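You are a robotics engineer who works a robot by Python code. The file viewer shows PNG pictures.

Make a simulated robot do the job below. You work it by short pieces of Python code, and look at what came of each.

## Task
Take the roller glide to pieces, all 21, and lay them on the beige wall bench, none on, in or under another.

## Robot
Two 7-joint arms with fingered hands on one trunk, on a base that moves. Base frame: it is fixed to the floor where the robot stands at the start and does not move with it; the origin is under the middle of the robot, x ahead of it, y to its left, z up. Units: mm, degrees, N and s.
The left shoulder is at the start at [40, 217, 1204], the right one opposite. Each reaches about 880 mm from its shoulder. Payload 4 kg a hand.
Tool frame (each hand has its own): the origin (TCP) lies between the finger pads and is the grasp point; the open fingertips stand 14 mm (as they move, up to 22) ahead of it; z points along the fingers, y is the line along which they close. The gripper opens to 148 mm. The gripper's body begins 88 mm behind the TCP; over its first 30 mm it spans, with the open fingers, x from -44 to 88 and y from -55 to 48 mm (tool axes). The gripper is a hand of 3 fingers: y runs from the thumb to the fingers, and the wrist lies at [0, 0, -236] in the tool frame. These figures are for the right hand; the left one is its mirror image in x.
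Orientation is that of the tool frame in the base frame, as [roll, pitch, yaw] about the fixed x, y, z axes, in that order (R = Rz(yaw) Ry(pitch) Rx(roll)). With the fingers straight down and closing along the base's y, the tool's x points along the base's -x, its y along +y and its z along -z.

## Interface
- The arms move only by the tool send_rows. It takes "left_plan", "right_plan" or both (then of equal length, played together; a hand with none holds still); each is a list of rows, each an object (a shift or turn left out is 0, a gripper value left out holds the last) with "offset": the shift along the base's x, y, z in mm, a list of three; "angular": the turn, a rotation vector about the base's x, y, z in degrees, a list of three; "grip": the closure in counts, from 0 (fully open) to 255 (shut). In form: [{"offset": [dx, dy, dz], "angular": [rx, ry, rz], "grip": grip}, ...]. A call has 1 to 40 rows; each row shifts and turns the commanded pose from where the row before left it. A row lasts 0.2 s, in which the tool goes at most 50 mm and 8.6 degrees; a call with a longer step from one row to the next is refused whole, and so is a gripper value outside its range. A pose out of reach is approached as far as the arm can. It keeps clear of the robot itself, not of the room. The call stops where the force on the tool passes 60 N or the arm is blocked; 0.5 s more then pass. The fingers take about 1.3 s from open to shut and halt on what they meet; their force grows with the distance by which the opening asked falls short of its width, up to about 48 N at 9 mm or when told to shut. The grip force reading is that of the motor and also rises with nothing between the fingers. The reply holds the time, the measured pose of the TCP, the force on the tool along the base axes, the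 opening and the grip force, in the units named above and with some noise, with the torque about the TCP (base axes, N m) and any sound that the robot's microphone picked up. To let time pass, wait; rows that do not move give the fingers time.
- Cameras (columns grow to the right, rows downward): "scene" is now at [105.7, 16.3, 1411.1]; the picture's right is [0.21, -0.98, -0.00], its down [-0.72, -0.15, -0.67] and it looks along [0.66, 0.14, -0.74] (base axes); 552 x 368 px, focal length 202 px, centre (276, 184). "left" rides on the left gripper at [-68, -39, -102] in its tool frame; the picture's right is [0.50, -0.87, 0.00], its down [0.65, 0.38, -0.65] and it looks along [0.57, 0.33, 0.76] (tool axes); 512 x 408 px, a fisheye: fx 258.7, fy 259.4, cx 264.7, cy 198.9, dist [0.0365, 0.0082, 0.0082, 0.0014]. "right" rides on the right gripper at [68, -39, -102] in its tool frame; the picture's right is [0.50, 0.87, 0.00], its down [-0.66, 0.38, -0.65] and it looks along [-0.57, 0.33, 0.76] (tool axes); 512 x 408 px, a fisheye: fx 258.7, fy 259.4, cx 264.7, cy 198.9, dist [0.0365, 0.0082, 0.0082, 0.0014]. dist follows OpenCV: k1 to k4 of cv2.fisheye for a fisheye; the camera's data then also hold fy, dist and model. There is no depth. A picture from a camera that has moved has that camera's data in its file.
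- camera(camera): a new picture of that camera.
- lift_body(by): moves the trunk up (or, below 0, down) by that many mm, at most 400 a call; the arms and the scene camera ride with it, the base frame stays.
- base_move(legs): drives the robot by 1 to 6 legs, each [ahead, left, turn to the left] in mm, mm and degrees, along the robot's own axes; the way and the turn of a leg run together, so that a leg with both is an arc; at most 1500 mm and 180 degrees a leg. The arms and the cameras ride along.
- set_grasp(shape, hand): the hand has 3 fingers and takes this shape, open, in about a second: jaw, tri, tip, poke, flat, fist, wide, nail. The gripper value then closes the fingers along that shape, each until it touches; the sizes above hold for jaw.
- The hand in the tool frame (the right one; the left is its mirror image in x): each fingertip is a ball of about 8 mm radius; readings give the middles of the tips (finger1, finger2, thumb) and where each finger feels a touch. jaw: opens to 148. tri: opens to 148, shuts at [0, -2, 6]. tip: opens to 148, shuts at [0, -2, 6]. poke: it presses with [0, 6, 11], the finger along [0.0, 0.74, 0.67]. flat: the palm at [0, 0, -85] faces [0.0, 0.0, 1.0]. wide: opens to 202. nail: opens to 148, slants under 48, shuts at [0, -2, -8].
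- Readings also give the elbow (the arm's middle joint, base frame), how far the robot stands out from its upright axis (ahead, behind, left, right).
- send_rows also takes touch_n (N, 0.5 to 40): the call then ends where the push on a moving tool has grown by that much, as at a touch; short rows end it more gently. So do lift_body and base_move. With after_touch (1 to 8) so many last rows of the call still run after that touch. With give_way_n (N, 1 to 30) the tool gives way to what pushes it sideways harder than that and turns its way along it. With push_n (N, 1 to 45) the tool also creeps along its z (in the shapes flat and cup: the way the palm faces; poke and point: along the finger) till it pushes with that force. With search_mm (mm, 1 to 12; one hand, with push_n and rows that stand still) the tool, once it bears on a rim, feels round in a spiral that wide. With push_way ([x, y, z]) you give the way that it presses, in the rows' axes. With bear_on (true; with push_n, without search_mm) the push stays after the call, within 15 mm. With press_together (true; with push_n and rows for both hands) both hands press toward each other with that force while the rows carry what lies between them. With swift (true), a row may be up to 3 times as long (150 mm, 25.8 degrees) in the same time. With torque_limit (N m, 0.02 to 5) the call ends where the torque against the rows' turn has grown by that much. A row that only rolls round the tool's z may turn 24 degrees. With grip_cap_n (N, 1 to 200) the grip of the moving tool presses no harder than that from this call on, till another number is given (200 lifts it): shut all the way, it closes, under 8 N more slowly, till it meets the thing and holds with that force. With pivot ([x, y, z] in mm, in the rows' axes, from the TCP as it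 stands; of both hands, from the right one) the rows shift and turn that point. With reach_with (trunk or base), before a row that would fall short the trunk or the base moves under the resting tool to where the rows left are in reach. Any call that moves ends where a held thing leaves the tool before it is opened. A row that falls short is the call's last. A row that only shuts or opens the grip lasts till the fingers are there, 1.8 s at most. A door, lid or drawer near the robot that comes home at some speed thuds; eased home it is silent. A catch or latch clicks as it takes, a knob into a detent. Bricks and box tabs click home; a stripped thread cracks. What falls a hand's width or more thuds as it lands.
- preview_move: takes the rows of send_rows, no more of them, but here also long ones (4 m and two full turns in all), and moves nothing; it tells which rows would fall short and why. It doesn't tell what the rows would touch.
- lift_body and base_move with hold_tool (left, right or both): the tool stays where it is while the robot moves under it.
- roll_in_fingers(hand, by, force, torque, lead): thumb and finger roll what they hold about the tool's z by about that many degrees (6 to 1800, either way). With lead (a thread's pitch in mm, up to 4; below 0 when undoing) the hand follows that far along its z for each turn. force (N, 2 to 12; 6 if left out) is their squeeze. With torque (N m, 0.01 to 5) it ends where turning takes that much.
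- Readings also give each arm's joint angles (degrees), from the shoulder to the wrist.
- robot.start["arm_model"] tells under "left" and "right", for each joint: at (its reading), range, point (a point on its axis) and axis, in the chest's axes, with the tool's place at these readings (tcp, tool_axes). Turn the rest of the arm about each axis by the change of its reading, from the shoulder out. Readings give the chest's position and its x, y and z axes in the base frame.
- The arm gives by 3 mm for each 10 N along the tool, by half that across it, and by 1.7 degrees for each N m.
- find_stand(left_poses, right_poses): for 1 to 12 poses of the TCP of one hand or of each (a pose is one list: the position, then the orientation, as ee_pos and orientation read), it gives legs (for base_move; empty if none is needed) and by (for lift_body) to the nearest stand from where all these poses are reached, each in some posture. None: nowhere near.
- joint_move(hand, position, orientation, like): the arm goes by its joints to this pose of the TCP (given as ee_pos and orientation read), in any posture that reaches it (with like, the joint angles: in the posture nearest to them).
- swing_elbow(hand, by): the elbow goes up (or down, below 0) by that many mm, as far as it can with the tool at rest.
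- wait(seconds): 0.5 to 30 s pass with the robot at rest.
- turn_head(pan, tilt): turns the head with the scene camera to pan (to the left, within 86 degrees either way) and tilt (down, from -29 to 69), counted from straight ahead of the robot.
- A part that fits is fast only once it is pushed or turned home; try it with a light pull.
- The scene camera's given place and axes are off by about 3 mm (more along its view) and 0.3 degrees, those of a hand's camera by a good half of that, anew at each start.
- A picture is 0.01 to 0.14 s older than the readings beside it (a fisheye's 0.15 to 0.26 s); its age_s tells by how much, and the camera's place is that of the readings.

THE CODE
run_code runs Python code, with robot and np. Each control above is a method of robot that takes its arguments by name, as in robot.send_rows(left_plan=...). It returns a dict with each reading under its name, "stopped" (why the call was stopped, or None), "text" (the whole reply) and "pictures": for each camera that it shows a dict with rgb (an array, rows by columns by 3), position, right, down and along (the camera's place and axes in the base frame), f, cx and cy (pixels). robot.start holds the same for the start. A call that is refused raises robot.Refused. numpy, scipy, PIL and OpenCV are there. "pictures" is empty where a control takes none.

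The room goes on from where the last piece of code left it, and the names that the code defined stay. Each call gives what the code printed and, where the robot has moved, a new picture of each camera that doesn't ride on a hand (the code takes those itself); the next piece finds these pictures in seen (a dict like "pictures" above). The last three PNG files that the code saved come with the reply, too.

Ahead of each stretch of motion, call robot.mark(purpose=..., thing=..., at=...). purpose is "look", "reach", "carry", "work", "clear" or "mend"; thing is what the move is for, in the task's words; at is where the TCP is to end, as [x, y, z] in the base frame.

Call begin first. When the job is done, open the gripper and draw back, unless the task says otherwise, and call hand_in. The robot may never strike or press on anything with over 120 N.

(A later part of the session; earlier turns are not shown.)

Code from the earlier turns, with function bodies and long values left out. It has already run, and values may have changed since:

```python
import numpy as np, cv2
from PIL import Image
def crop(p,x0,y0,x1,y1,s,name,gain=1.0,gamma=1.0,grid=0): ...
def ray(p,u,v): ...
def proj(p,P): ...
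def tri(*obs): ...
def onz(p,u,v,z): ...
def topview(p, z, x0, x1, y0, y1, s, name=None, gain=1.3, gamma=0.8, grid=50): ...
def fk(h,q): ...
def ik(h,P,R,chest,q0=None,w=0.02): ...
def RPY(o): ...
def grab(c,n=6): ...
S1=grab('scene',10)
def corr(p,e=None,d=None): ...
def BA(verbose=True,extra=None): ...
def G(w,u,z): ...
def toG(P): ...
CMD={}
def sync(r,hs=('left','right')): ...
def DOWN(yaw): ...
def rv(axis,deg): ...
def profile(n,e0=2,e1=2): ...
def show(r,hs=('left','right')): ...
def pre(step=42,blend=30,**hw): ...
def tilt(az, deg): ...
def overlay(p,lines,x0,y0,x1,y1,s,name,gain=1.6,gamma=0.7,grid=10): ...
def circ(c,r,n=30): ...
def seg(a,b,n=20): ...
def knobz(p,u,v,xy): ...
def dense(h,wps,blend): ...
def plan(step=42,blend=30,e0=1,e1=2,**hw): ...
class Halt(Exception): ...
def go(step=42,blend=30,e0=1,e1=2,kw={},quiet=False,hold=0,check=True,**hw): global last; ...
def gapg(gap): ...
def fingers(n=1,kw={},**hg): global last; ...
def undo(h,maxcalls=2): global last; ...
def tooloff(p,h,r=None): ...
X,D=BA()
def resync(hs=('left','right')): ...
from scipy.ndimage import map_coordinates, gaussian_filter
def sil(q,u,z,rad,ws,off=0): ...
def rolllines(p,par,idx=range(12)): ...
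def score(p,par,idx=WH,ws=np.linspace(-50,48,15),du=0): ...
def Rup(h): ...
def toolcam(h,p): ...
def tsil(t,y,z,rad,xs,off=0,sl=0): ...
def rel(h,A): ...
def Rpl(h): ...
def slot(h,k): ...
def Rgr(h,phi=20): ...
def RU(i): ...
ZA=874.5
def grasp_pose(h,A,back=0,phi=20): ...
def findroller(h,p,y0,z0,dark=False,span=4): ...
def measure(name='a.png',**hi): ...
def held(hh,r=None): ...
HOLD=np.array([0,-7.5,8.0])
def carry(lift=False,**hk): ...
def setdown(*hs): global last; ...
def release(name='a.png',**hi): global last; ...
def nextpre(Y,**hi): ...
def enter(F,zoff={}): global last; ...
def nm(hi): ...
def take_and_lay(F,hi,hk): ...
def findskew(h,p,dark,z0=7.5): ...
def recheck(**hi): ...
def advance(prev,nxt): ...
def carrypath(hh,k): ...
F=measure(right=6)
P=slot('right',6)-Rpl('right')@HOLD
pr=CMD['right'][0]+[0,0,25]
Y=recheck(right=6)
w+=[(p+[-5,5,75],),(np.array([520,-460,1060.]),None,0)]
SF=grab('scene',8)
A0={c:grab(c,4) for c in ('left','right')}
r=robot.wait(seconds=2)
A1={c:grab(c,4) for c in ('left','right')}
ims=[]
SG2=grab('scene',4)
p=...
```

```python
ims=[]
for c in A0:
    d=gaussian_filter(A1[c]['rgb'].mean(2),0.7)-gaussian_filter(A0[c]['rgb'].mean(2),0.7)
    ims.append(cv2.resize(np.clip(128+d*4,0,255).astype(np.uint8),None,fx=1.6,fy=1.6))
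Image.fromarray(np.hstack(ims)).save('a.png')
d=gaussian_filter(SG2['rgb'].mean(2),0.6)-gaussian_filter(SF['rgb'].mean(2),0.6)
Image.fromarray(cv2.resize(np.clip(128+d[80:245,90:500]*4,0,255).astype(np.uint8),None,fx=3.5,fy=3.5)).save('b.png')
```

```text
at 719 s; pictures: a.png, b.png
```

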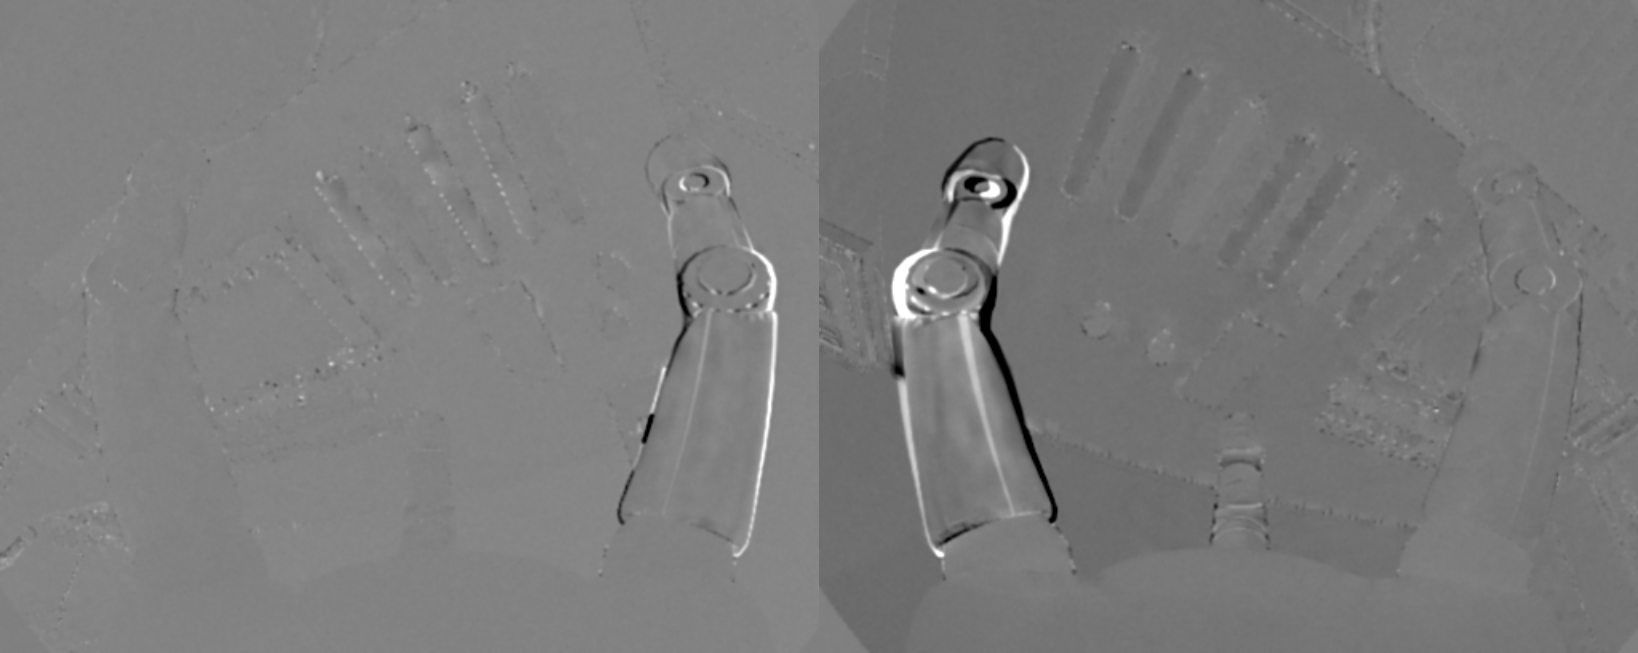

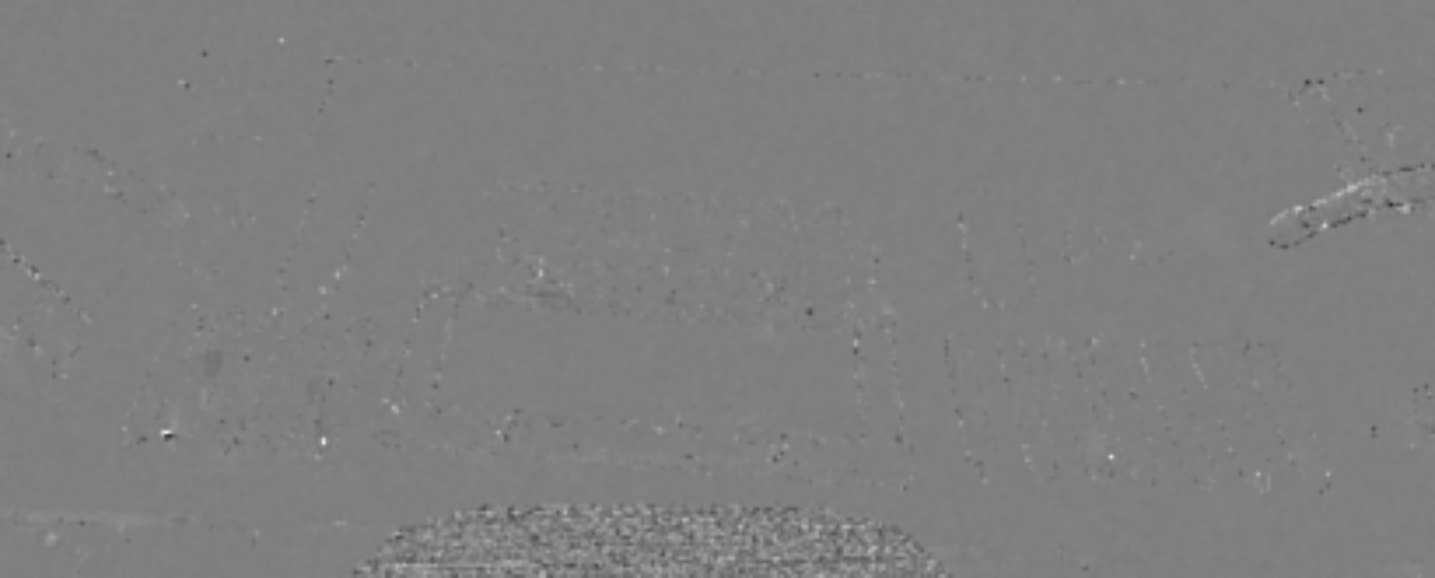

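Request:
hand_in()

```text
Handed in.
```

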